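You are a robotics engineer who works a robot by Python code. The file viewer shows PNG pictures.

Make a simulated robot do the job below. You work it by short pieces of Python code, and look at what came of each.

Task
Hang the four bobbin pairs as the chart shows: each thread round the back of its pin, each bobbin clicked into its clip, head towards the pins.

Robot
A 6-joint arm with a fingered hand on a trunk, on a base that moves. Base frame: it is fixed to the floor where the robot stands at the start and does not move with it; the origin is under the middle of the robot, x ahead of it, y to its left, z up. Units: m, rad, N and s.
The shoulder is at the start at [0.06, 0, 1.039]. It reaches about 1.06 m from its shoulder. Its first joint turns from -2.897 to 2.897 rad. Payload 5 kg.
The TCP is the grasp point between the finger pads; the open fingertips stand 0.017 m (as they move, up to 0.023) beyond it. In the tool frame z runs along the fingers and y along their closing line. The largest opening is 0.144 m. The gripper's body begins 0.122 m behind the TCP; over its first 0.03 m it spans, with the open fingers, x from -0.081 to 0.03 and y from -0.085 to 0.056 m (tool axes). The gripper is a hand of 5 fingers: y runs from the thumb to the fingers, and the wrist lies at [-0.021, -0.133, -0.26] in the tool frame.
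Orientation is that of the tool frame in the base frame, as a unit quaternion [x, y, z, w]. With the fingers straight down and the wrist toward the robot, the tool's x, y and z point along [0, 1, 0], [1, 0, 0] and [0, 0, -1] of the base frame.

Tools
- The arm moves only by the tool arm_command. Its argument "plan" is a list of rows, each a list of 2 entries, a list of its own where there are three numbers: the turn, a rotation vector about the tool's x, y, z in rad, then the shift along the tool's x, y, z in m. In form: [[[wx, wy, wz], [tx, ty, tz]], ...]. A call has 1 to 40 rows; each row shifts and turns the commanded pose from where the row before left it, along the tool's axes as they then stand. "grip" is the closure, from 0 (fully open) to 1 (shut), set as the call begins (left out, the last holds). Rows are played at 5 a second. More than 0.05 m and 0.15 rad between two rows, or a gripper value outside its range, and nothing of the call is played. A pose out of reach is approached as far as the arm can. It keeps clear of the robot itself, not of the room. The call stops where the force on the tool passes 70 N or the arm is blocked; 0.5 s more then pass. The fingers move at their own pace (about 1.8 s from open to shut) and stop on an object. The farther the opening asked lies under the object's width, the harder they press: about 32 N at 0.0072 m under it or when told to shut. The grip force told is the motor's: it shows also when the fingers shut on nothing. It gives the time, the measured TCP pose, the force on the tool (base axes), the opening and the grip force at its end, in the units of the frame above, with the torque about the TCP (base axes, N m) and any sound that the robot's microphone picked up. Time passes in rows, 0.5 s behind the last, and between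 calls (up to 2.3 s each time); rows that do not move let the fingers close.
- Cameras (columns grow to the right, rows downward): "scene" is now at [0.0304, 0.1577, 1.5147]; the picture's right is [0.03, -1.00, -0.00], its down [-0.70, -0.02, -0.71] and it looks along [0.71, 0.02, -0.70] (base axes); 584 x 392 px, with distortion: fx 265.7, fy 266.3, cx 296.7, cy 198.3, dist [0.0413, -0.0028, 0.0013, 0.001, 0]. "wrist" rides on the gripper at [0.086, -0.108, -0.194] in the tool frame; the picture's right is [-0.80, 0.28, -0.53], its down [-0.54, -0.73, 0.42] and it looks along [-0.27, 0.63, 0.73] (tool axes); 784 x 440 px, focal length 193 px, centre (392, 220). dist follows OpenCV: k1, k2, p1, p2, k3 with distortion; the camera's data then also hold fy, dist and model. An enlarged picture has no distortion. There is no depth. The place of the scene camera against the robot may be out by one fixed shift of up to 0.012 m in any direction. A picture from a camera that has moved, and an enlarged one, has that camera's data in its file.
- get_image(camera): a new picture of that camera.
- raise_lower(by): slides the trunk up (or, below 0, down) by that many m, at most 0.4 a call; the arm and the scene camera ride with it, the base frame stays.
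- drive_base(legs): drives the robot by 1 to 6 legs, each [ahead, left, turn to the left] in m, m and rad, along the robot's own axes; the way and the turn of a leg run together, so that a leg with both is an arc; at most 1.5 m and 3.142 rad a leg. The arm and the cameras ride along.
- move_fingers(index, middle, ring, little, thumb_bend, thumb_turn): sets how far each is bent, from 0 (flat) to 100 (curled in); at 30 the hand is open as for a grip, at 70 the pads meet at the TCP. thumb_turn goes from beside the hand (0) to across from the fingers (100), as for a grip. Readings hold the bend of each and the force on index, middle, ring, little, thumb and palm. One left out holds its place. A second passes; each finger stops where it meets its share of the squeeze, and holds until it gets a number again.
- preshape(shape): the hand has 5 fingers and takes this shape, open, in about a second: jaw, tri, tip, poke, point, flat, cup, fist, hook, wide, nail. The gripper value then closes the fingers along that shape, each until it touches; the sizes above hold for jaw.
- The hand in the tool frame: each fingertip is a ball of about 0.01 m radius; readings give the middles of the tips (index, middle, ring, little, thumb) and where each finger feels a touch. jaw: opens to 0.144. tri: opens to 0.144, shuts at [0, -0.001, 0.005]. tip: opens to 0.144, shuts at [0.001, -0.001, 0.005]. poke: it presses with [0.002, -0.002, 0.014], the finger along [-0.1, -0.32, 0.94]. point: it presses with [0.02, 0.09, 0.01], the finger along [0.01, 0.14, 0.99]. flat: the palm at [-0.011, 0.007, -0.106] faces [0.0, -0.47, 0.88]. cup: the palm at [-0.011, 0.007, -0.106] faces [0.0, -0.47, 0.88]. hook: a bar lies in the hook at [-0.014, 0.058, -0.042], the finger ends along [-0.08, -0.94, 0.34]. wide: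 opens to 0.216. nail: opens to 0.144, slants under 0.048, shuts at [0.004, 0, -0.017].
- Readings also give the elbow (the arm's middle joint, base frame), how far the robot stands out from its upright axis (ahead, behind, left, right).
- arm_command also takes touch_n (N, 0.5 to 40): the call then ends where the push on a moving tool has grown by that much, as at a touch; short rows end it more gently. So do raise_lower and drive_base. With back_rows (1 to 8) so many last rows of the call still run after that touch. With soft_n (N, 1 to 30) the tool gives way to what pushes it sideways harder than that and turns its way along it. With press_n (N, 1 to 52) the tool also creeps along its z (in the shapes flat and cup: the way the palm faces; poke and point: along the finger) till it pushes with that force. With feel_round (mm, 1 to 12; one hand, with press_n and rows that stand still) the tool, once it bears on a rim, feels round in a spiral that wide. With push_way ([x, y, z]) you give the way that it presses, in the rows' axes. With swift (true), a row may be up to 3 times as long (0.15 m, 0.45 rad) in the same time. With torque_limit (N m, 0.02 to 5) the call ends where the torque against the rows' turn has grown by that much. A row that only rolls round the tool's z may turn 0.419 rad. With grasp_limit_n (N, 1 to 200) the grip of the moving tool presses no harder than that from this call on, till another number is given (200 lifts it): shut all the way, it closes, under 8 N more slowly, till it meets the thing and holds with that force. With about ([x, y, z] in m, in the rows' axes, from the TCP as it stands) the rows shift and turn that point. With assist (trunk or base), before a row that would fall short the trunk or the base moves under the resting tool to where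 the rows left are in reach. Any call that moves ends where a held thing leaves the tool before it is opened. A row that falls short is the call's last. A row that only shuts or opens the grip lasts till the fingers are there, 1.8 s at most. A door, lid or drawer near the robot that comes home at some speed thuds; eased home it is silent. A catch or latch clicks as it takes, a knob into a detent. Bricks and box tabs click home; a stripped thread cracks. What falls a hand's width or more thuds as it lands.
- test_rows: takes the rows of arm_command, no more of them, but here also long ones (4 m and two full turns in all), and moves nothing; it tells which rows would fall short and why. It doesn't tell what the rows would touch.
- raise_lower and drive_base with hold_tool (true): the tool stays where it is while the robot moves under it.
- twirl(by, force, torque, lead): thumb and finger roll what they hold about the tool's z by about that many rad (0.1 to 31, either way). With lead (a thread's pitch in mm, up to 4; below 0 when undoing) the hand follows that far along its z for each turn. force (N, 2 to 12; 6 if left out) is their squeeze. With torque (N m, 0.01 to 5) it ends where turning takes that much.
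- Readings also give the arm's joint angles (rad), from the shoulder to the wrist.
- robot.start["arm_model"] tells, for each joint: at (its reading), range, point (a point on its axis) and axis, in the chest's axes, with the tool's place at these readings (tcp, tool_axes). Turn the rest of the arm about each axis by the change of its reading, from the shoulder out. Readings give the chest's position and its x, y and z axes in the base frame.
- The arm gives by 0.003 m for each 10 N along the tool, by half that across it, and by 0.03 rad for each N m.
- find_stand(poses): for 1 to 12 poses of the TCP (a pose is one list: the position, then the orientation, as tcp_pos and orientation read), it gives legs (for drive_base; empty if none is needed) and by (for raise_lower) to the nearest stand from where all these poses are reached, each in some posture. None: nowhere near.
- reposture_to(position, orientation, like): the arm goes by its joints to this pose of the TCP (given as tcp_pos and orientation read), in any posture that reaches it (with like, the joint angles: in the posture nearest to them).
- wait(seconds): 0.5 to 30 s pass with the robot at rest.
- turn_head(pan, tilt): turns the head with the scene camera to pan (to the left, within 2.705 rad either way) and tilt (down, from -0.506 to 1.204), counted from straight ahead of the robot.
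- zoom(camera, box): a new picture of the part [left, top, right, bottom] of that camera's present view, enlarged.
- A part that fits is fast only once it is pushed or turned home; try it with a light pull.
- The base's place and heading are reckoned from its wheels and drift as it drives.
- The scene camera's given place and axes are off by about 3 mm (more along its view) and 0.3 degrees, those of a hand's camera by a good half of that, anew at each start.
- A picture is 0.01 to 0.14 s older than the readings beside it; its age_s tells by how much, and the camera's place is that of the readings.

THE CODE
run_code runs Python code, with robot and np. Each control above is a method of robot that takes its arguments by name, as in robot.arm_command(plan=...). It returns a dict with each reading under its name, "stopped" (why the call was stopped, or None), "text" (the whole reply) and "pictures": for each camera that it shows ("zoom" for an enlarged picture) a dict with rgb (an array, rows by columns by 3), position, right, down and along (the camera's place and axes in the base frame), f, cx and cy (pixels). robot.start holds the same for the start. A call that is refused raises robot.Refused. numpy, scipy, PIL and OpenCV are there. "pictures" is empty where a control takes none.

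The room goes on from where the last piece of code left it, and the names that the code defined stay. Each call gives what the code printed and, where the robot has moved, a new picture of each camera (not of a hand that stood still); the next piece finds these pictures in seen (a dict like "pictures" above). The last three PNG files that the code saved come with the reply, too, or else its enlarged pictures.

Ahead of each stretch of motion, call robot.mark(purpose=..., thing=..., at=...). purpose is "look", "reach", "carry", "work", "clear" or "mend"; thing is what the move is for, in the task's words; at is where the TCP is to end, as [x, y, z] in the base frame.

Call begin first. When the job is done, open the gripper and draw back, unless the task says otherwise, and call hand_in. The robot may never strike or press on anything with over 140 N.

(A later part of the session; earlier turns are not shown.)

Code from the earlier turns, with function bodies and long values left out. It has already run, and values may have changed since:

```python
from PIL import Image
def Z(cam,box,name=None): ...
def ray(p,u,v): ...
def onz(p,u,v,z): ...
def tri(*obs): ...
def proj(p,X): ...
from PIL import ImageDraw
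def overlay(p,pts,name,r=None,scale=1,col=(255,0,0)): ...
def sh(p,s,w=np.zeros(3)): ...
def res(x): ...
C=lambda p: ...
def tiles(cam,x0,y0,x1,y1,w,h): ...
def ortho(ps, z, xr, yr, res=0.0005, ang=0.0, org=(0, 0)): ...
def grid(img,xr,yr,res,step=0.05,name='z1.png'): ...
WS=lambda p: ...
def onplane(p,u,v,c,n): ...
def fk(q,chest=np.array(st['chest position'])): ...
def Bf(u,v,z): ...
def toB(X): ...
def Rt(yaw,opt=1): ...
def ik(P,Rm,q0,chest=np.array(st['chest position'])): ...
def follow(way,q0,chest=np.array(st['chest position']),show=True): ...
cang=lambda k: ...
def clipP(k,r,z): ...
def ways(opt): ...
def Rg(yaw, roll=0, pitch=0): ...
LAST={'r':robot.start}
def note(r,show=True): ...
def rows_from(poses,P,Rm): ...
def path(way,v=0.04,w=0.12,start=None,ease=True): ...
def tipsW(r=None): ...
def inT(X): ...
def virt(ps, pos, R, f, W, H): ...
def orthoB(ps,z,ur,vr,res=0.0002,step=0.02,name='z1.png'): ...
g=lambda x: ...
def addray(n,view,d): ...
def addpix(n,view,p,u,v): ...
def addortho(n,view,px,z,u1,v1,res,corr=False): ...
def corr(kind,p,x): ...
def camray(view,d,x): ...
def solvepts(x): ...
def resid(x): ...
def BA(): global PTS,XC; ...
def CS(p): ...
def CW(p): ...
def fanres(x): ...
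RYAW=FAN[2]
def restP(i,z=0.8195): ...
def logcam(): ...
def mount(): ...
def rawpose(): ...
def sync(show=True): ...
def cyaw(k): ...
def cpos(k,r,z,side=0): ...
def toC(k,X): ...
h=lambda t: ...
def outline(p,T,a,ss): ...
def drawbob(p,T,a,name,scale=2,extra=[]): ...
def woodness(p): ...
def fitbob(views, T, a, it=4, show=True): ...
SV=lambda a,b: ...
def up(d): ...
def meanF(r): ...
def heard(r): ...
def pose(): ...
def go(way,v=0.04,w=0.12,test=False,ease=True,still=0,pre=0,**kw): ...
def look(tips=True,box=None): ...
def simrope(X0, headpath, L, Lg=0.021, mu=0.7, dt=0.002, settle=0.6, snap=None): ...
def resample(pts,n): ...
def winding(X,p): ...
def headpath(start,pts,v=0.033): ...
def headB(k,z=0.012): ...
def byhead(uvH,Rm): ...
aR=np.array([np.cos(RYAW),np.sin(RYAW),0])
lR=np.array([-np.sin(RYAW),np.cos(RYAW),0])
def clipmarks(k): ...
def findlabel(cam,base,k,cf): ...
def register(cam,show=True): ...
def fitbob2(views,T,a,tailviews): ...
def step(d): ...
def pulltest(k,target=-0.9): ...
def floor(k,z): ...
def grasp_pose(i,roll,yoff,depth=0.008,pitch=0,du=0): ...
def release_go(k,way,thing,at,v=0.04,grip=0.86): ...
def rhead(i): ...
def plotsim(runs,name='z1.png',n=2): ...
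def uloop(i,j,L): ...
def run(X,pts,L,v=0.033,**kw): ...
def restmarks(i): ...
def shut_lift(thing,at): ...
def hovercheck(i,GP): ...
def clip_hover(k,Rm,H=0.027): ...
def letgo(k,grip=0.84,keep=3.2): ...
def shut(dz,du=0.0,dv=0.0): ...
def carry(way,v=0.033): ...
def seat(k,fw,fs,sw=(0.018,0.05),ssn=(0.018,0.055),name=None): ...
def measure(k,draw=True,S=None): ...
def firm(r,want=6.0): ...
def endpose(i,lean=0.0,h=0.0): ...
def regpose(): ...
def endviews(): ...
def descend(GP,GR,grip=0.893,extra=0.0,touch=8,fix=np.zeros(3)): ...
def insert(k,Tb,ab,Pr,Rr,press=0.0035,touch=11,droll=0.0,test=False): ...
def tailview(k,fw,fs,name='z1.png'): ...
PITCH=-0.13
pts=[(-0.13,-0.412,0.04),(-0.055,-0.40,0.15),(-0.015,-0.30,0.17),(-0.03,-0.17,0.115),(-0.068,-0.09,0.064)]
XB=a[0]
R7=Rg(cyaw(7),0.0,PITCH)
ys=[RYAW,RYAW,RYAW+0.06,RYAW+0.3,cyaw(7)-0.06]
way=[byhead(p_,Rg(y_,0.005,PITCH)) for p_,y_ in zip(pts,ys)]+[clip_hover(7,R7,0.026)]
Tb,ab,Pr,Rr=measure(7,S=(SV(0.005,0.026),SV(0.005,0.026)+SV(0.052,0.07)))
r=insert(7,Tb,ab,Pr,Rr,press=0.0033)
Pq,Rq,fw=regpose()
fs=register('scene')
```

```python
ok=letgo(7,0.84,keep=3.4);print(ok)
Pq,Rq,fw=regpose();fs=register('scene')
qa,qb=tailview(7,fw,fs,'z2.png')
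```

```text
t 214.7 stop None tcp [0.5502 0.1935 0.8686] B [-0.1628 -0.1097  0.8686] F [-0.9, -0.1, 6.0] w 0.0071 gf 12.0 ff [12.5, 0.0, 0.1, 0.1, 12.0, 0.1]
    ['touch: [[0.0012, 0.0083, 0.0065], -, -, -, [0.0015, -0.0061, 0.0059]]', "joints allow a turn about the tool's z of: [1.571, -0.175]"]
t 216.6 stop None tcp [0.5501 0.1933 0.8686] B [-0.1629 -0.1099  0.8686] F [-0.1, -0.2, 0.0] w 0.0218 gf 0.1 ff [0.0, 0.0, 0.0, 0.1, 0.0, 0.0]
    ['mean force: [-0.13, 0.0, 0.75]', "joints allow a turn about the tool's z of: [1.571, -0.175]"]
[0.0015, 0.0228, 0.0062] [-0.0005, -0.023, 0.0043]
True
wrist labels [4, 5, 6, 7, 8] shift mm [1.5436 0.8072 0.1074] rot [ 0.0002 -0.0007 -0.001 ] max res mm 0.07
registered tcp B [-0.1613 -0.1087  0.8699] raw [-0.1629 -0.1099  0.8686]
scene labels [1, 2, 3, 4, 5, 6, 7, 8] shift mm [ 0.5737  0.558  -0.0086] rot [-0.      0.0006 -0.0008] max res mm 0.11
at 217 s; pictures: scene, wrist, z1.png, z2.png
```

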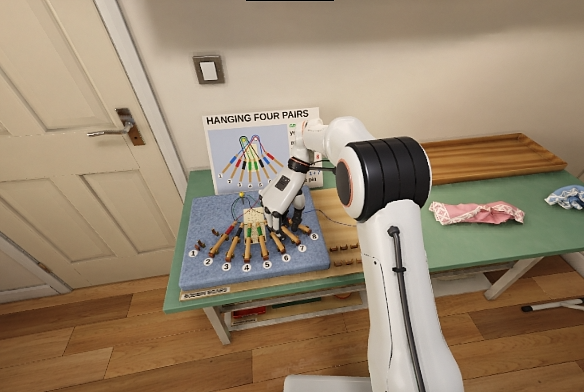

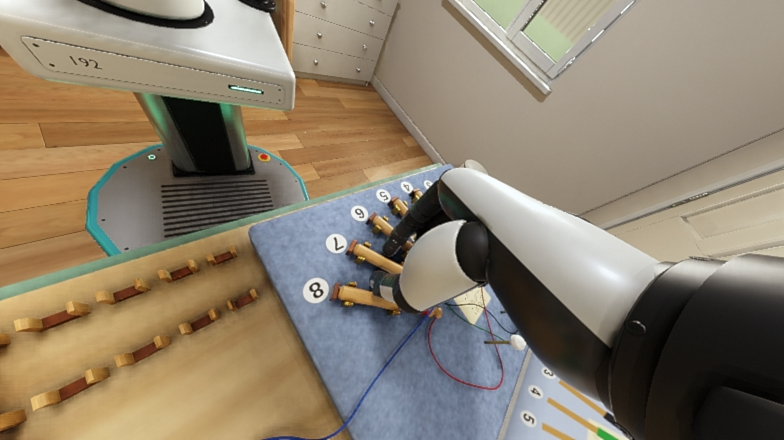

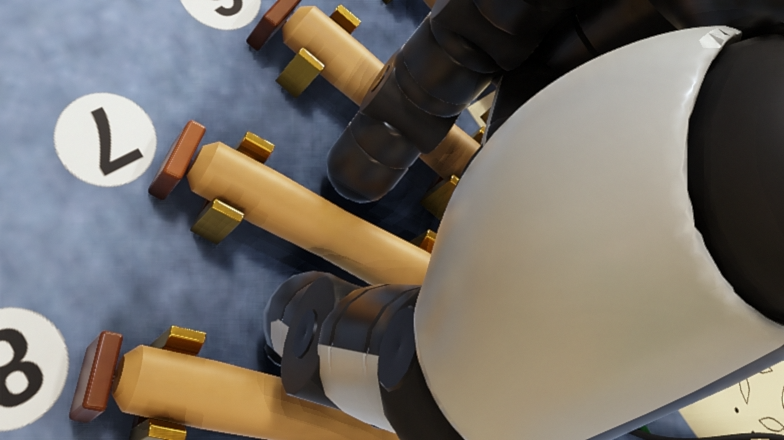

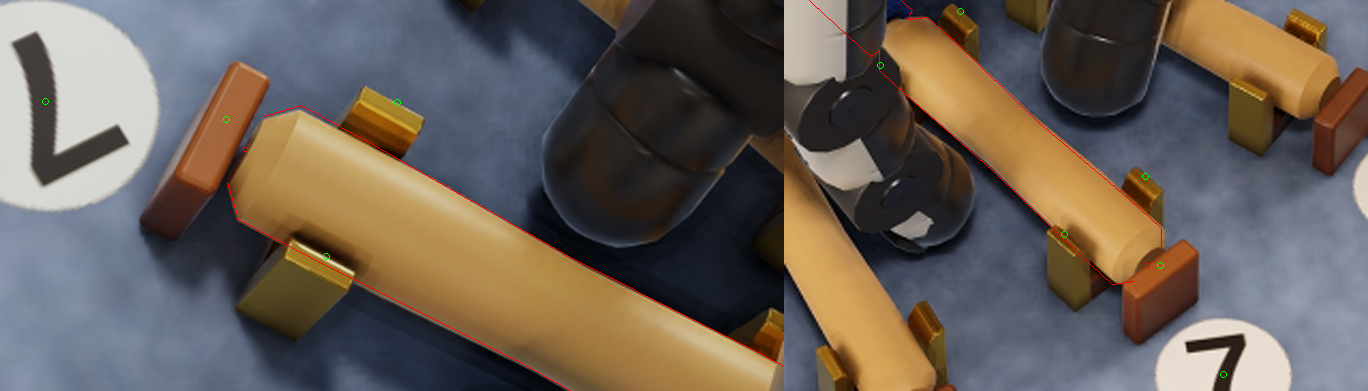

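```python
L=0.355;X7=XB[::-1].copy();h1=headB(1,0.0395);print(h1,X7[0],X7[-1])
V=[
 [(-0.142,-0.37,0.03),(-0.10,-0.27,0.22),(-0.01,-0.12,0.31),(0.045,-0.06,0.27),(0.058,-0.04,0.19),(0.04,-0.01,0.135),(-0.02,0.012,0.09),(-0.06,0.055,0.06),h1],
 [(-0.142,-0.37,0.03),(-0.10,-0.27,0.2),(0.0,-0.12,0.28),(0.05,-0.06,0.24),(0.058,-0.035,0.18),(0.04,-0.01,0.13),(-0.02,0.012,0.09),(-0.06,0.055,0.06),h1],
 [(-0.142,-0.37,0.03),(-0.10,-0.27,0.22),(-0.01,-0.11,0.32),(0.04,-0.07,0.28),(0.06,-0.055,0.2),(0.045,-0.025,0.135),(-0.02,0.005,0.09),(-0.06,0.055,0.06),h1],
 [(-0.142,-0.37,0.03),(-0.09,-0.27,0.18),(0.02,-0.12,0.25),(0.055,-0.04,0.185),(0.038,-0.005,0.13),(-0.02,0.012,0.09),(-0.06,0.055,0.06),h1],
]
R=[run(X7,p_+[headB(1)],L,0.028) for p_ in V];plotsim(R,'z1.png')
for a in R: print(np.linalg.norm(a[2]-X7[0],axis=1).max(),a[0][1:5].round(3).tolist())
q0=LAST['r']['joint angles'];P,Rm=pose()
for PITCH,rl in[(-0.1,-0.12),(-0.15,-0.1)]:
    GP,GR=grasp_pose(5,0.0,0.0,0.0097,PITCH,0.001)
    HEAD=GR.T@(restP(5,0.820)+aR*0.0922-GP);R1=Rg(cyaw(1),rl,PITCH)
    ys=[RYAW,RYAW-0.08,RYAW-0.25,RYAW-0.35,RYAW-0.42,RYAW-0.52,cyaw(1)+0.13,cyaw(1)+0.03]
    follow([('rise',P+[0,0,0.03],Rm),('hover',GP+[0,0,0.025],GR)]+[('w',*byhead(p_,Rg(y_,rl*i/7,PITCH))) for i,(p_,y_) in enumerate(zip(V[0],ys))]+[('h',*clip_hover(1,R1)),('in',*clip_hover(1,R1,0))],q0)
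```

```text
[-0.0717  0.0713  0.0395] [-0.0858 -0.0586  0.012 ] [-0.145  -0.3785 -0.028 ]
0.3224452999604619 [[-0.079, -0.061, 0.007], [-0.071, -0.063, 0.004], [-0.062, -0.065, 0.002], [-0.054, -0.067, 0.001]]
0.3225582904628112 [[-0.083, -0.066, 0.008], [-0.079, -0.073, 0.004], [-0.074, -0.08, 0.002], [-0.069, -0.087, 0.001]]
0.3223512663247382 [[-0.078, -0.06, 0.007], [-0.07, -0.061, 0.004], [-0.062, -0.062, 0.002], [-0.053, -0.063, 0.001]]
0.3227155177075838 [[-0.087, -0.066, 0.008], [-0.087, -0.074, 0.004], [-0.087, -0.083, 0.002], [-0.085, -0.092, 0.001]]
rise     [-0.21  0.65  0.    1.37 -0.14  1.93 -2.82] err 0.0000 dq 0.04 elbow [0.3  0.05 1.3 ] wr [0.68 0.13 1.16]
hover    [ 0.36  0.56  0.    1.64 -0.02  1.7  -2.81] err 0.0000 dq 0.09 elbow [ 0.27 -0.08  1.32] wr [ 0.6  -0.21  1.11]
w        [ 0.35  0.51  0.    1.62 -0.05  1.77 -2.79] err 0.0000 dq 0.03 elbow [ 0.26 -0.07  1.33] wr [ 0.6  -0.2   1.14]
w        [ 0.15  0.32  0.    1.42 -0.11  2.05 -2.51] err 0.0000 dq 0.07 elbow [ 0.21 -0.02  1.36] wr [ 0.61 -0.09  1.34]
w        [-0.15  0.47  0.    0.97 -0.04  2.   -1.92] err 0.0000 dq 0.13 elbow [0.25 0.03 1.34] wr [0.65 0.09 1.43]
w        [-0.27  0.64  0.    0.8  -0.01  1.84 -1.67] err 0.0000 dq 0.13 elbow [0.3  0.06 1.3 ] wr [0.68 0.17 1.39]
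w        [-0.31  0.65  0.    0.98  0.1   1.55 -1.54] err 0.0000 dq 0.15 elbow [0.29 0.07 1.3 ] wr [0.69 0.2  1.31]
w        [-0.38  0.6   0.    1.19  0.18  1.28 -1.37] err 0.0000 dq 0.14 elbow [0.28 0.09 1.31] wr [0.65 0.24 1.26]
w        [-0.47  0.46  0.    1.51  0.26  0.97 -1.13] err 0.0000 dq 0.17 elbow [0.23 0.09 1.34] wr [0.58 0.27 1.22]
w        [-0.59  0.43  0.    1.63  0.25  0.78 -0.87] err 0.0000 dq 0.14 elbow [0.21 0.1  1.34] wr [0.53 0.31 1.19]
h        [-0.63  0.44  0.    1.66  0.26  0.7  -0.78] err 0.0000 dq 0.04 elbow [0.21 0.11 1.34] wr [0.51 0.33 1.17]
in       [-0.63  0.48  0.    1.68  0.31  0.64 -0.81] err 0.0000 dq 0.03 elbow [0.22 0.12 1.34] wr [0.51 0.33 1.14]
rise     [-0.21  0.65  0.    1.37 -0.14  1.93 -2.82] err 0.0000 dq 0.04 elbow [0.3  0.05 1.3 ] wr [0.68 0.13 1.16]
hover    [ 0.35  0.59  0.    1.59 -0.07  1.75 -2.78] err 0.0000 dq 0.08 elbow [ 0.28 -0.08  1.31] wr [ 0.61 -0.2   1.11]
w        [ 0.34  0.54  0.    1.58 -0.09  1.82 -2.77] err 0.0000 dq 0.03 elbow [ 0.26 -0.07  1.32] wr [ 0.61 -0.2   1.14]
w        [ 0.15  0.35  0.    1.37 -0.15  2.12 -2.51] err 0.0000 dq 0.07 elbow [ 0.22 -0.02  1.36] wr [ 0.63 -0.08  1.33]
w        [-0.15  0.52  0.    0.91 -0.07  2.08 -1.93] err 0.0000 dq 0.14 elbow [0.27 0.03 1.33] wr [0.66 0.09 1.42]
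w        [-0.26  0.7   0.    0.72 -0.02  1.92 -1.67] err 0.0000 dq 0.13 elbow [0.31 0.06 1.29] wr [0.7  0.17 1.39]
w        [-0.3   0.69  0.    0.93  0.1   1.62 -1.55] err 0.0000 dq 0.16 elbow [0.3  0.07 1.29] wr [0.7  0.19 1.31]
w        [-0.37  0.62  0.    1.16  0.2   1.33 -1.39] err 0.0000 dq 0.15 elbow [0.28 0.08 1.3 ] wr [0.67 0.23 1.25]
w        [-0.45  0.47  0.    1.5   0.31  1.   -1.18] err 0.0000 dq 0.18 elbow [0.24 0.08 1.34] wr [0.59 0.26 1.21]
w        [-0.56  0.44  0.    1.63  0.33  0.8  -0.94] err 0.0000 dq 0.12 elbow [0.22 0.1  1.34] wr [0.54 0.3  1.18]
h        [-0.61  0.45  0.    1.67  0.36  0.71 -0.87] err 0.0000 dq 0.04 elbow [0.21 0.11 1.34] wr [0.52 0.32 1.16]
in       [-0.61  0.48  0.    1.69  0.41  0.66 -0.91] err 0.0000 dq 0.03 elbow [0.22 0.11 1.33] wr [0.52 0.32 1.14]
at 217 s; pictures: z1.png
```

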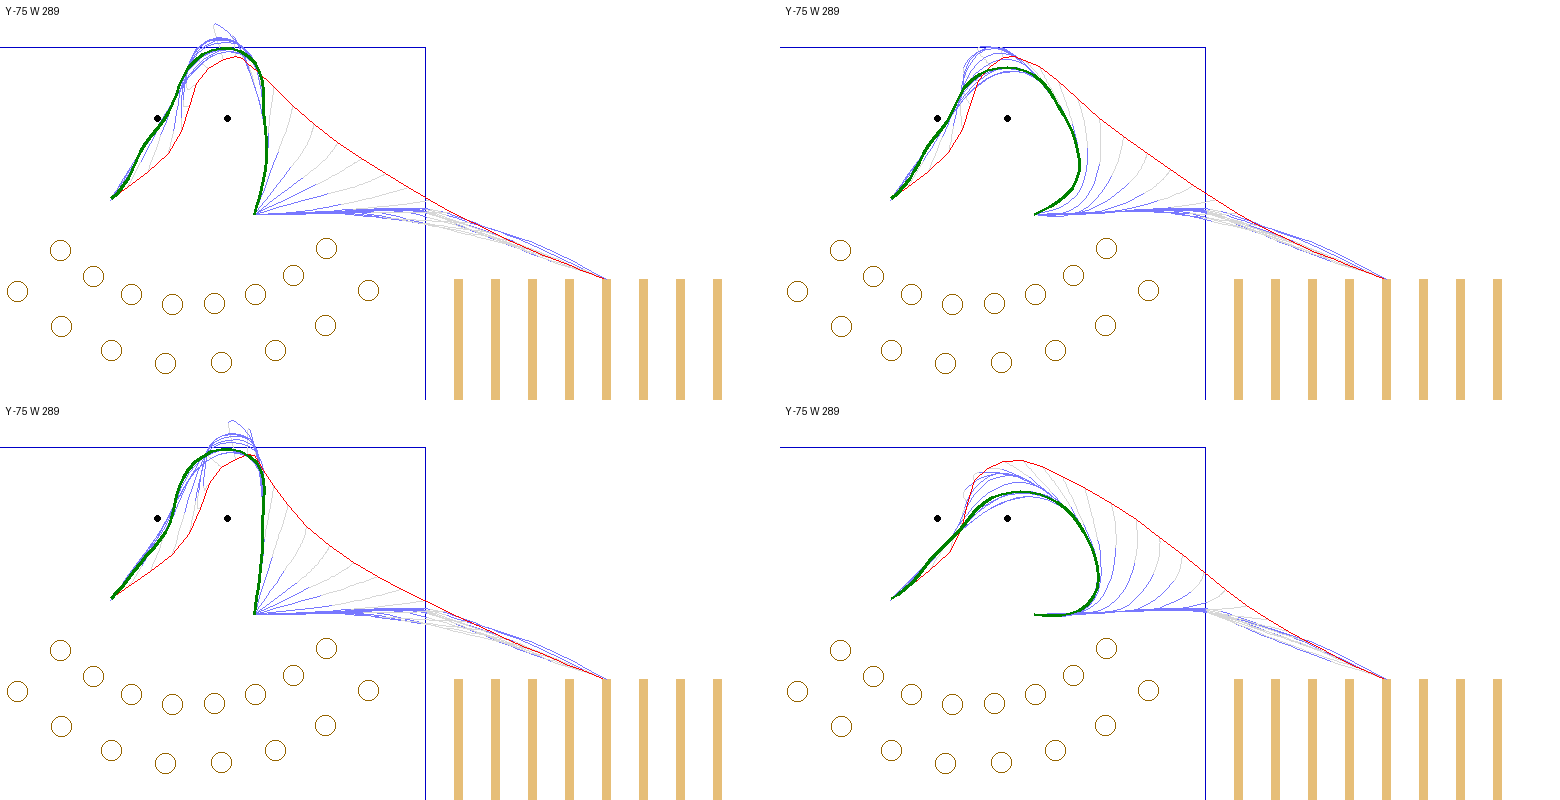

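```python
P,Rm=pose();PITCH=-0.11
GP,GR=grasp_pose(5,0.0,0.0,0.0097,PITCH,0.001)
way=[(P+[0,0,0.018],Rm),(P+[-0.001,-0.005,0.041],Rg(cyaw(7)-0.04,0,-0.13)),(GP+lR*0.028+aR*0.008+[0,0,0.068],Rg(RYAW+0.07,0,PITCH)),(GP+[0,0,0.0275],GR)]
robot.mark(purpose='reach',thing='second blue bobbin',at=GP.tolist())
r=go(way,v=0.035,grip=0.83);print(r['joint angles'],heard(r))
hovercheck(5,GP)
Z('scene',[215,178,385,275],'z3.png')
```

```text
t 220.2 stop None tcp [ 0.5271 -0.0838  0.8572] B [-0.2365 -0.3781  0.8572] F [0.5, 0.2, -1.1] w 0.0224 gf 0.1 ff [0.0, 0.1, 0.0, 0.0, 0.0, 0.0]
    ["joints allow a turn about the tool's z of: [1.571, -0.175]"]
[0.363, 0.553, 0.0, 1.634, -0.031, 1.712, -2.798] []
cam-derived tcp [ 0.5285 -0.0846  0.8566] B [-0.2353 -0.3791  0.8566] diff [ 1.3511 -0.838  -0.6188] rot [ 0.001  -0.0016 -0.0003]
error to hover [ 0.204   0.134  -2.7238]
[[0.0015, 0.0228, 0.0062], [-0.0114, -0.005, -0.0671], [-0.0357, -0.0102, -0.0786], [-0.0511, -0.0119, -0.088], [0.0, -0.0238, 0.0036]]
at 220 s; pictures: scene, wrist, z1.png, z2.png, z3.png
```

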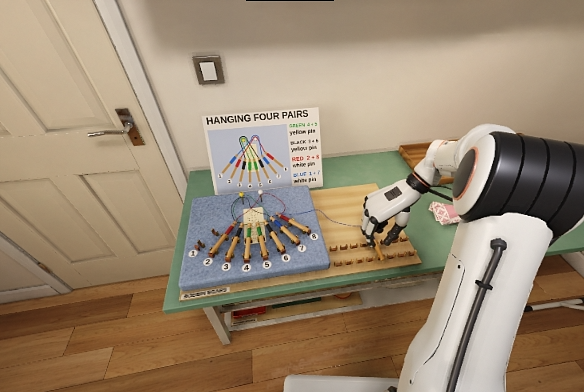

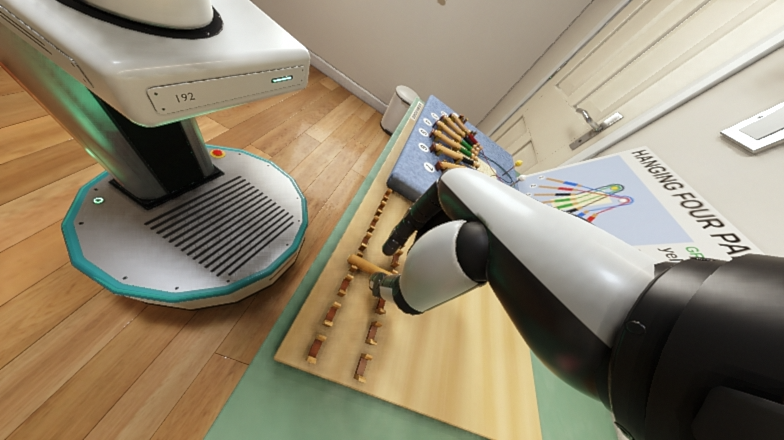

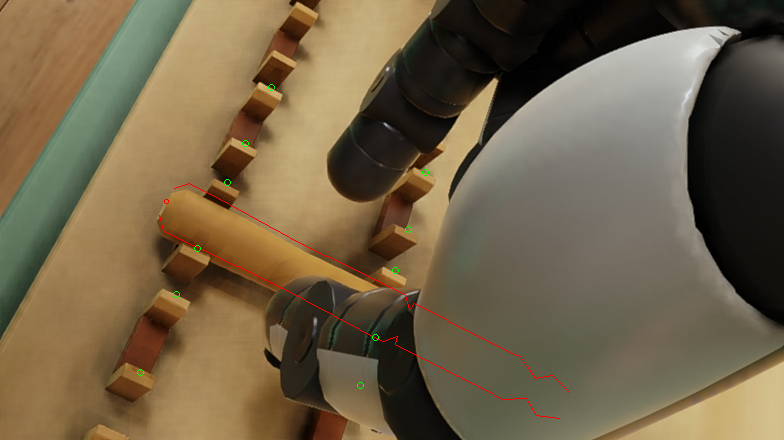

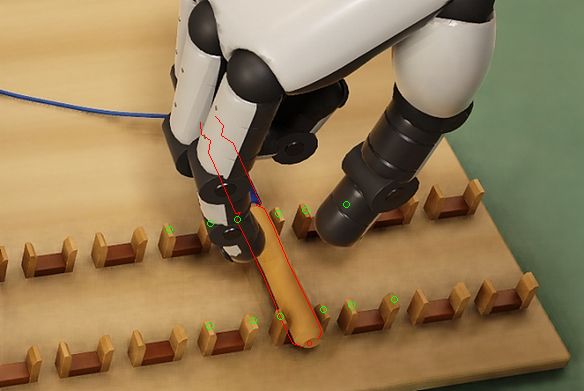

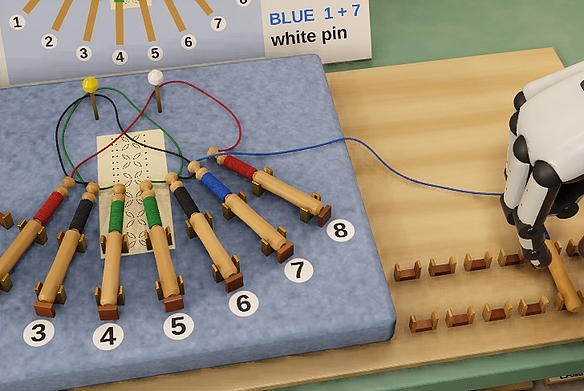

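```python
r=descend(GP,GR,grip=0.875,fix=lR*0.0006)
drawbob(CW(Z('wrist',[345,215,445,305])),restP(5)-aR*0.0388,aR,'z1.png',1,sum([restmarks(j) for j in(4,5,6)],[]))
```

```text
t 222.5 stop None tcp [ 0.527  -0.0844  0.827 ] B [-0.2367 -0.3786  0.827 ] F [-0.7, 0.2, 0.1] w 0.0172 gf 0.1 ff [0.0, 0.0, 0.0, 0.0, 0.1, 0.0]
    ["joints allow a turn about the tool's z of: [1.571, -0.175]"]
[0.0007, 0.0184, 0.0063] [0.0004, -0.0211, 0.0041]
cam-derived tcp [ 0.5269 -0.0849  0.8271] B [-0.2368 -0.3791  0.8271] diff [-0.0546 -0.4559  0.0778] rot [ 0.0007 -0.0016  0.0004]
error [1.0069 0.543  2.1278]
at 223 s; pictures: scene, wrist, z2.png, z1.png
```

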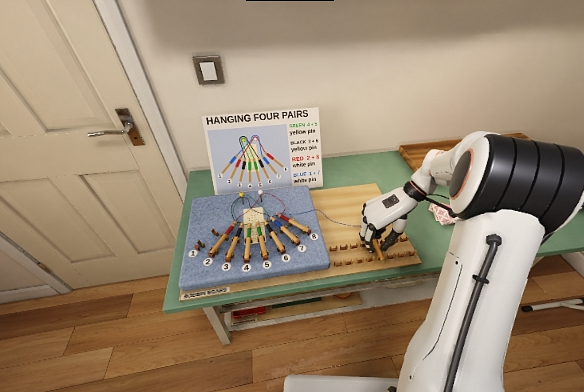

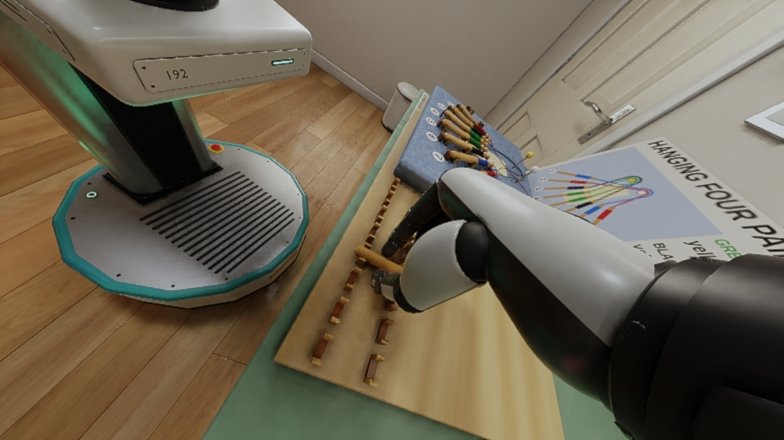

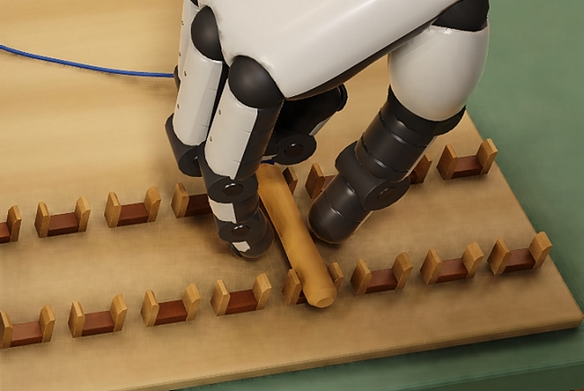

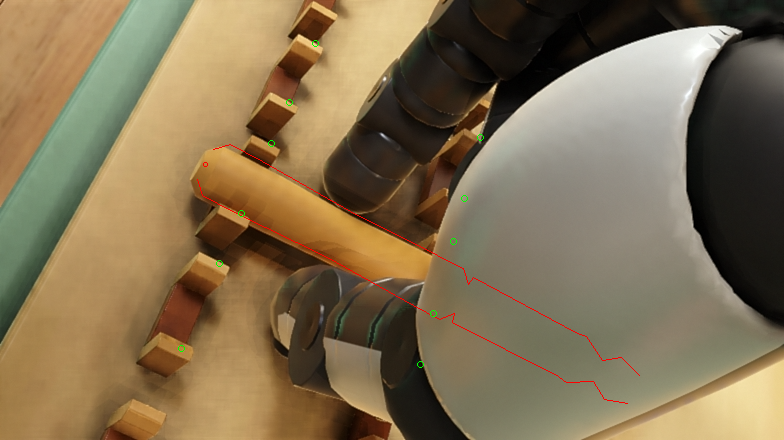

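```python
try:
    Pq,Rq,fw=regpose()
    drawbob(fw(Z('wrist',[345,215,445,305])),restP(5)-aR*0.0388,aR,'z1.png',1,sum([restmarks(j) for j in(4,5,6)],[]))
except Exception as e: print('err',e)
fs=register('scene');pw=CW(Z('wrist',[345,215,445,305]));P,Rm=LAST['pose'][:2]
u,v=proj(fs(robot.get_image(camera='scene')['pictures']['scene']),P);q=fs(Z('scene',[int(u-27),int(v-22),int(u+27),int(v+14)]))
im=Image.fromarray(q['rgb']).resize((1168,782));d=ImageDraw.Draw(im);sc=1168/q['rgb'].shape[1]
for t_ in np.array(LAST['r']['fingertips'])[[0,4]]:
    X=P+Rm@t_;c=np.array(proj(q,X))*sc;rr=np.linalg.norm(np.array(proj(q,X+np.array(q['right'])*0.01))*sc-c);d.ellipse([c[0]-rr,c[1]-rr,c[0]+rr,c[1]+rr],outline=(255,0,0))
im.save('z2.png')
```

```text
wrist labels [3, 4, 5, 6, 7] shift mm [0.8563 1.1371 0.7415] rot [-0.0013 -0.0008 -0.0007] max res mm 0.06
registered tcp B [-0.2356 -0.3784  0.8277] raw [-0.2367 -0.3786  0.827 ]
scene labels [1, 2, 3, 4, 5, 6, 7, 8] shift mm [ 0.5373  0.4923 -0.0063] rot [ 0.0001  0.0005 -0.0008] max res mm 0.10
at 223 s; pictures: z1.png, z2.png
```

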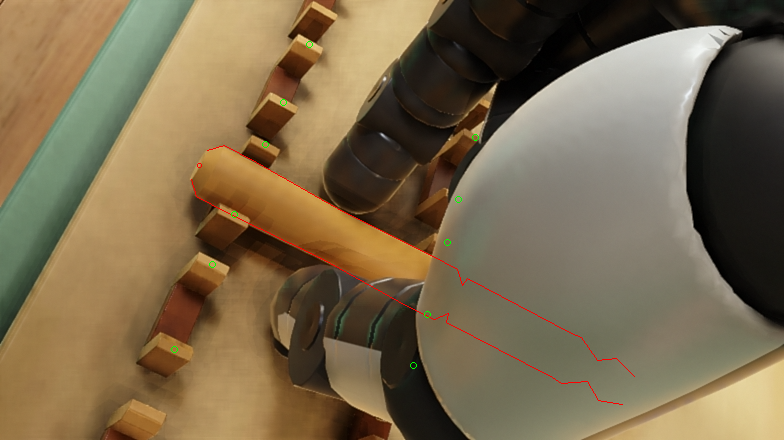

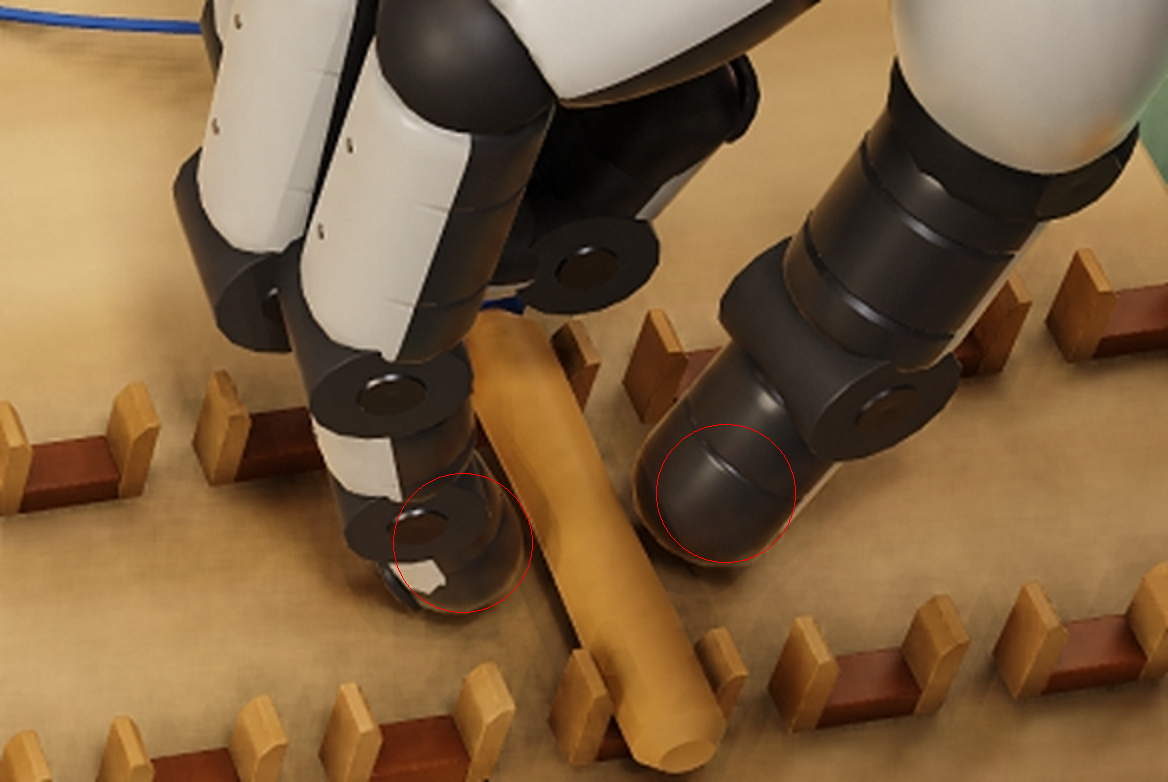

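```python
ok=shut(0.0016,-0.0005,0.0);print(ok)
Pq,Rq,fw=regpose()
P,Rm=pose();HEAD=Rq.T@(restP(5,0.820)+aR*0.0922-Pq);print(HEAD,Pq[2]-0.82)
Z('wrist',[345,215,445,305],'z1.png')
V=[
 [(-0.142,-0.365,0.035),(-0.105,-0.26,0.23),(-0.02,-0.105,0.32),(0.025,-0.08,0.28),(0.045,-0.07,0.2),(0.04,-0.03,0.14),(-0.02,0.003,0.09),(-0.06,0.052,0.06),h1],
 [(-0.142,-0.365,0.035),(-0.105,-0.26,0.23),(-0.03,-0.10,0.325),(0.015,-0.08,0.29),(0.035,-0.075,0.21),(0.04,-0.035,0.15),(-0.015,0.0,0.095),(-0.06,0.05,0.06),h1],
 [(-0.142,-0.365,0.035),(-0.105,-0.26,0.23),(-0.03,-0.10,0.325),(0.005,-0.08,0.29),(0.025,-0.08,0.22),(0.038,-0.04,0.16),(0.01,-0.005,0.115),(-0.055,0.045,0.065),h1],
 [(-0.142,-0.365,0.035),(-0.105,-0.26,0.23),(-0.02,-0.10,0.32),(0.025,-0.07,0.28),(0.04,-0.05,0.2),(0.03,-0.02,0.14),(-0.02,0.005,0.09),(-0.06,0.052,0.06),h1],
]
R=[run(X7,p_+[headB(1)],L,0.028) for p_ in V];plotsim(R,'z2.png')
for a in R: print(np.linalg.norm(a[2]-X7[0],axis=1).max(),[round(Y[3,2],3) for Y in a[1]])
```

```text
t 224.2 stop None tcp [ 0.5264 -0.0842  0.8289] B [-0.2372 -0.3783  0.8289] F [-0.3, 0.0, -0.6] w 0.0081 gf 12.1 ff [12.5, 0.1, 0.0, 0.0, 11.9, 0.0]
    ['mean force: [-0.14, 0.55, -0.22]', 'touch: [[0.0023, 0.0057, 0.0053], -, -, -, [0.0003, -0.0079, 0.0039]]', "joints allow a turn about the tool's z of: [1.571, -0.175]"]
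[0.002, 0.0138, 0.0058] [-0.0003, -0.0157, 0.004]
cam-derived tcp [ 0.5261 -0.0841  0.8285] B [-0.2375 -0.3781  0.8285] diff [-0.2752  0.1305 -0.418 ] rot [ 0.0002 -0.0005 -0.0031]
True
wrist labels [3, 4, 5, 6, 7] shift mm [0.7639 0.2864 0.6594] rot [-0.0013 -0.0007  0.0019] max res mm 0.05
registered tcp B [-0.2368 -0.3781  0.829 ] raw [-0.2372 -0.3783  0.8289]
[-0.0922  0.     -0.0009] 0.009027382225077818
0.32074024561648057 [np.float64(0.002), np.float64(0.003), np.float64(0.004), np.float64(0.004), np.float64(0.003), np.float64(0.003), np.float64(0.003), np.float64(0.003), np.float64(0.003), np.float64(0.003), np.float64(0.003), np.float64(0.003), np.float64(0.003), np.float64(0.002), np.float64(0.002), np.float64(0.001), np.float64(0.003), np.float64(0.006), np.float64(0.007), np.float64(0.003), np.float64(0.002), np.float64(0.002), np.float64(0.002), np.float64(0.002), np.float64(0.001), np.float64(0.002), np.float64(0.002), np.float64(0.002), np.float64(0.002), np.float64(0.002), np.float64(0.002), np.float64(0.002), np.float64(0.002), np.float64(0.002), np.float64(0.002), np.float64(0.002), np.float64(0.002)]
0.3207043121219697 [np.float64(0.002), np.float64(0.003), np.float64(0.004), np.float64(0.004), np.float64(0.003), np.float64(0.003), np.float64(0.003), np.float64(0.003), np.float64(0.003), np.float64(0.003), np.float64(0.003), np.float64(0.003), np.float64(0.003), np.float64(0.002), np.float64(0.002), np.float64(0.002), np.float64(0.004), np.float64(0.007), np.float64(0.008), np.float64(0.004), np.float64(0.001), np.float64(0.002), np.float64(0.002), np.float64(0.001), np.float64(0.001), np.float64(0.001), np.float64(0.002), np.float64(0.002), np.float64(0.002), np.float64(0.002), np.float64(0.002), np.float64(0.002), np.float64(0.002), np.float64(0.002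), np.float64(0.002), np.float64(0.002), np.float64(0.002)]
0.3207718523484545 [np.float64(0.002), np.float64(0.003), np.float64(0.004), np.float64(0.004), np.float64(0.003), np.float64(0.003), np.float64(0.003), np.float64(0.003), np.float64(0.003), np.float64(0.003), np.float64(0.003), np.float64(0.003), np.float64(0.003), np.float64(0.002), np.float64(0.002), np.float64(0.002), np.float64(0.004), np.float64(0.007), np.float64(0.009), np.float64(0.003), np.float64(0.002), np.float64(0.002), np.float64(0.002), np.float64(0.001), np.float64(0.001), np.float64(0.001), np.float64(0.002), np.float64(0.002), np.float64(0.002), np.float64(0.002), np.float64(0.002), np.float64(0.002), np.float64(0.002), np.float64(0.002), np.float64(0.002), np.float64(0.002), np.float64(0.002)]
0.3206128755865938 [np.float64(0.002), np.float64(0.003), np.float64(0.004), np.float64(0.004), np.float64(0.003), np.float64(0.003), np.float64(0.003), np.float64(0.003), np.float64(0.003), np.float64(0.003), np.float64(0.003), np.float64(0.003), np.float64(0.003), np.float64(0.002), np.float64(0.002), np.float64(0.002), np.float64(0.003), np.float64(0.006), np.float64(0.006), np.float64(0.002), np.float64(0.002), np.float64(0.002), np.float64(0.002), np.float64(0.002), np.float64(0.001), np.float64(0.002), np.float64(0.002), np.float64(0.002), np.float64(0.002), np.float64(0.002), np.float64(0.002), np.float64(0.002), np.float64(0.002), np.float64(0.002), np.float64(0.002), np.float64(0.002)]
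at 224 s; pictures: scene, wrist, z1.png, z2.png
```

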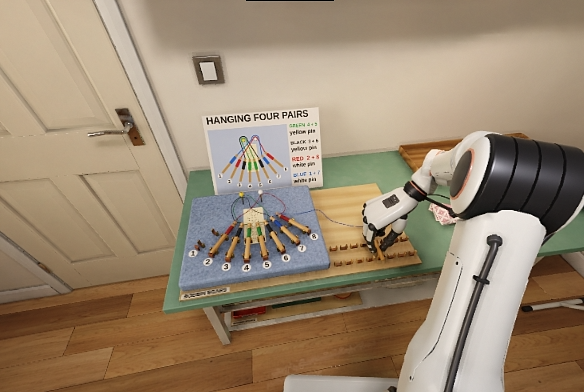

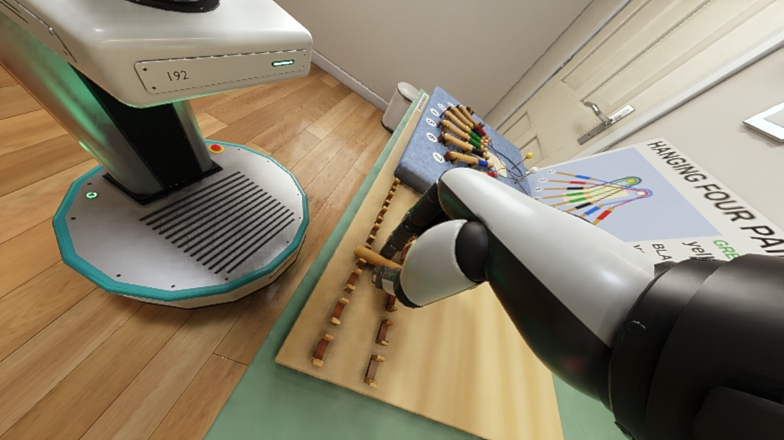

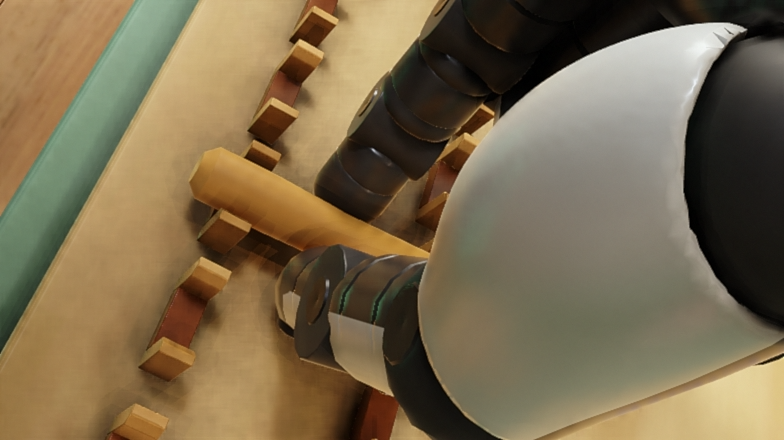

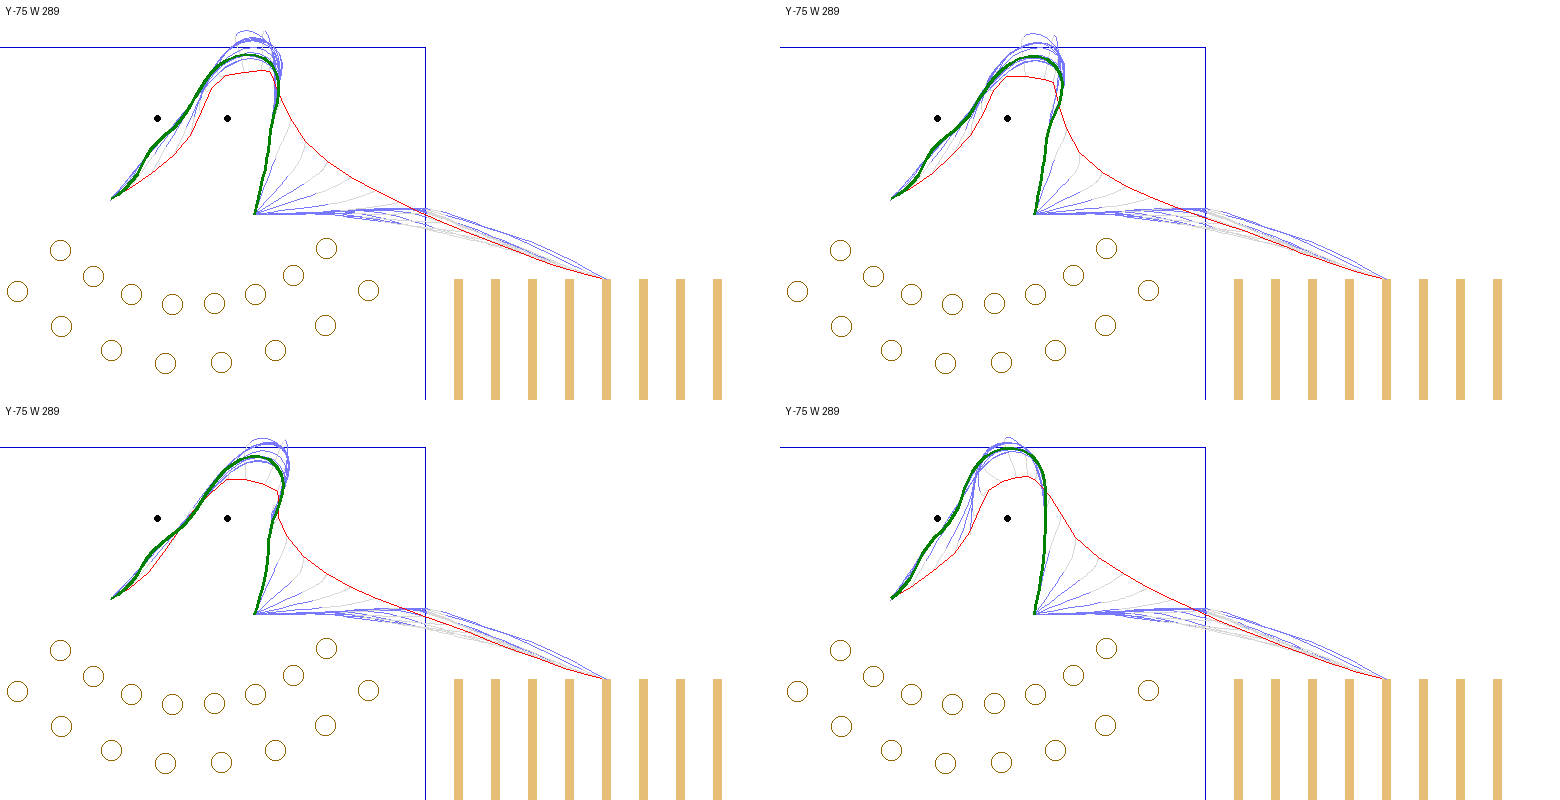

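```python
pts=[(-0.142,-0.358,0.045),(-0.10,-0.25,0.235),(-0.03,-0.125,0.318),(0.002,-0.08,0.324)]
ys=[RYAW,RYAW-0.08,RYAW-0.22,RYAW-0.3]
way=[byhead(p_,Rg(y_,-0.01*i,PITCH)) for i,(p_,y_) in enumerate(zip(pts,ys))]
P,Rm=pose();ps=path(way,0.03,start=(P+[0,0,0.025],Rm));H7=Bf(*headB(7)[:2],0.86)
sp=[np.linalg.norm(p_+r_@HEAD-H7) for p_,r_ in ps];print(np.round(sp,3));assert max(sp)<0.332
robot.mark(purpose='carry',thing='second blue bobbin round the white pin to clip 1',at=clip_hover(1,Rg(cyaw(1),-0.1,PITCH),0)[0].tolist())
r=carry(way,0.03);print(r['joint angles'],heard(r))
sync()
Z('scene',[205,110,345,270],'z1.png');Z('scene',[250,185,310,235],'z2.png');Z('wrist',[270,230,430,350],'z3.png')
```

```text
[0.32  0.309 0.3   0.293 0.289 0.287 0.287 0.289 0.292 0.294 0.297 0.3   0.305 0.31  0.315 0.318 0.321 0.323 0.324]
t 229.9 stop None tcp [0.6174 0.2616 1.1816] B [-0.0842 -0.0552  1.1816] F [0.4, 0.4, -0.3] w 0.008 gf 12.5 ff [11.9, 0.0, 0.0, 0.1, 11.9, 0.0]
    ['touch: [[0.0019, 0.006, 0.006], -, -, -, [0.0002, -0.0074, 0.0037]]', "joints allow a turn about the tool's z of: [2.443, -0.349]"]
[-0.215, 0.525, 0.0, 0.853, -0.038, 1.997, -1.789] []
cam-derived tcp [0.6161 0.2629 1.1825] B [-0.0852 -0.0536  1.1825] diff [-1.2917  1.3343  0.9127] rot [ 0.0007 -0.0016  0.0016]
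at 232 s; pictures: scene, wrist, z1.png, z2.png, z3.png
```

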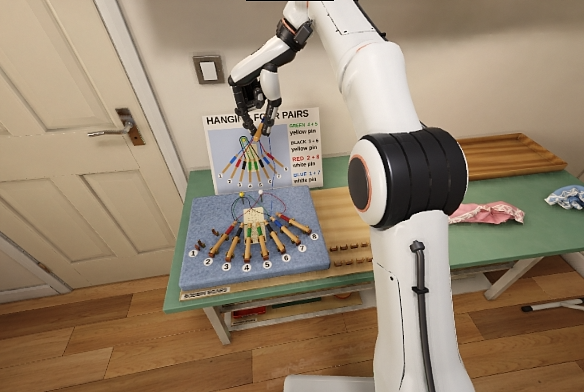

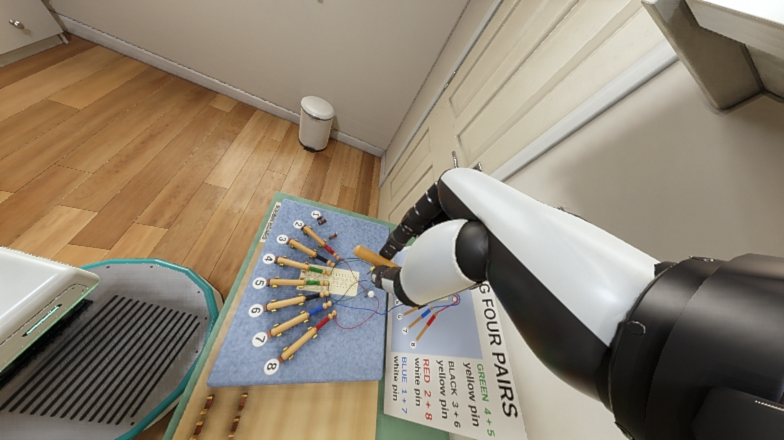

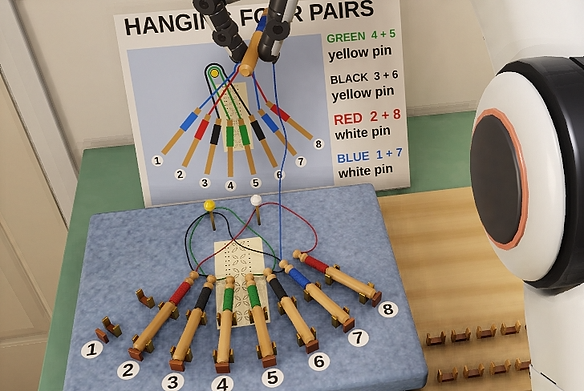

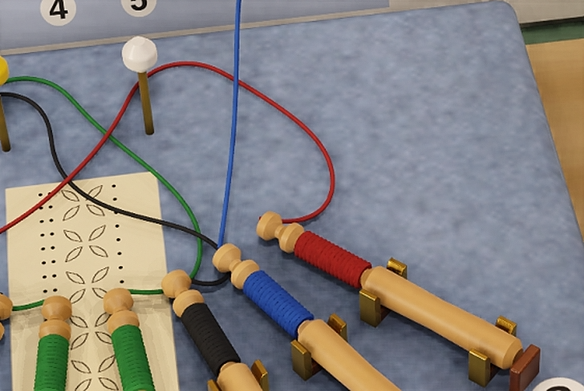

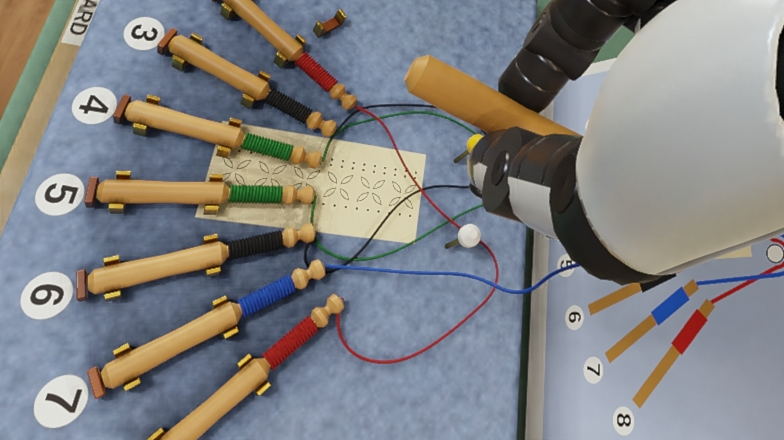

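```python
Z('scene',[225,110,315,230],'z1.png');Z('wrist',[320,270,420,330],'z2.png')
Xh=run(X7,pts,L,0.03)[0]
V=[
 [(0.028,-0.082,0.27),(0.042,-0.072,0.2),(0.04,-0.032,0.142),(-0.018,0.003,0.092),(-0.06,0.052,0.06),h1],
 [(0.02,-0.09,0.27),(0.035,-0.08,0.21),(0.042,-0.04,0.155),(0.01,-0.005,0.115),(-0.055,0.045,0.065),h1],
 [(0.012,-0.09,0.28),(0.025,-0.08,0.225),(0.04,-0.045,0.17),(0.025,-0.012,0.125),(-0.025,0.012,0.088),(-0.06,0.052,0.06),h1],
 [(0.012,-0.095,0.28),(0.025,-0.088,0.235),(0.04,-0.05,0.18),(0.03,-0.012,0.13),(-0.025,0.012,0.088),(-0.06,0.052,0.06),h1],
]
R=[run(Xh,p_+[headB(1)],L,0.024) for p_ in V];plotsim(R,'z3.png')
```

```text
at 232 s; pictures: z1.png, z2.png, z3.png
```

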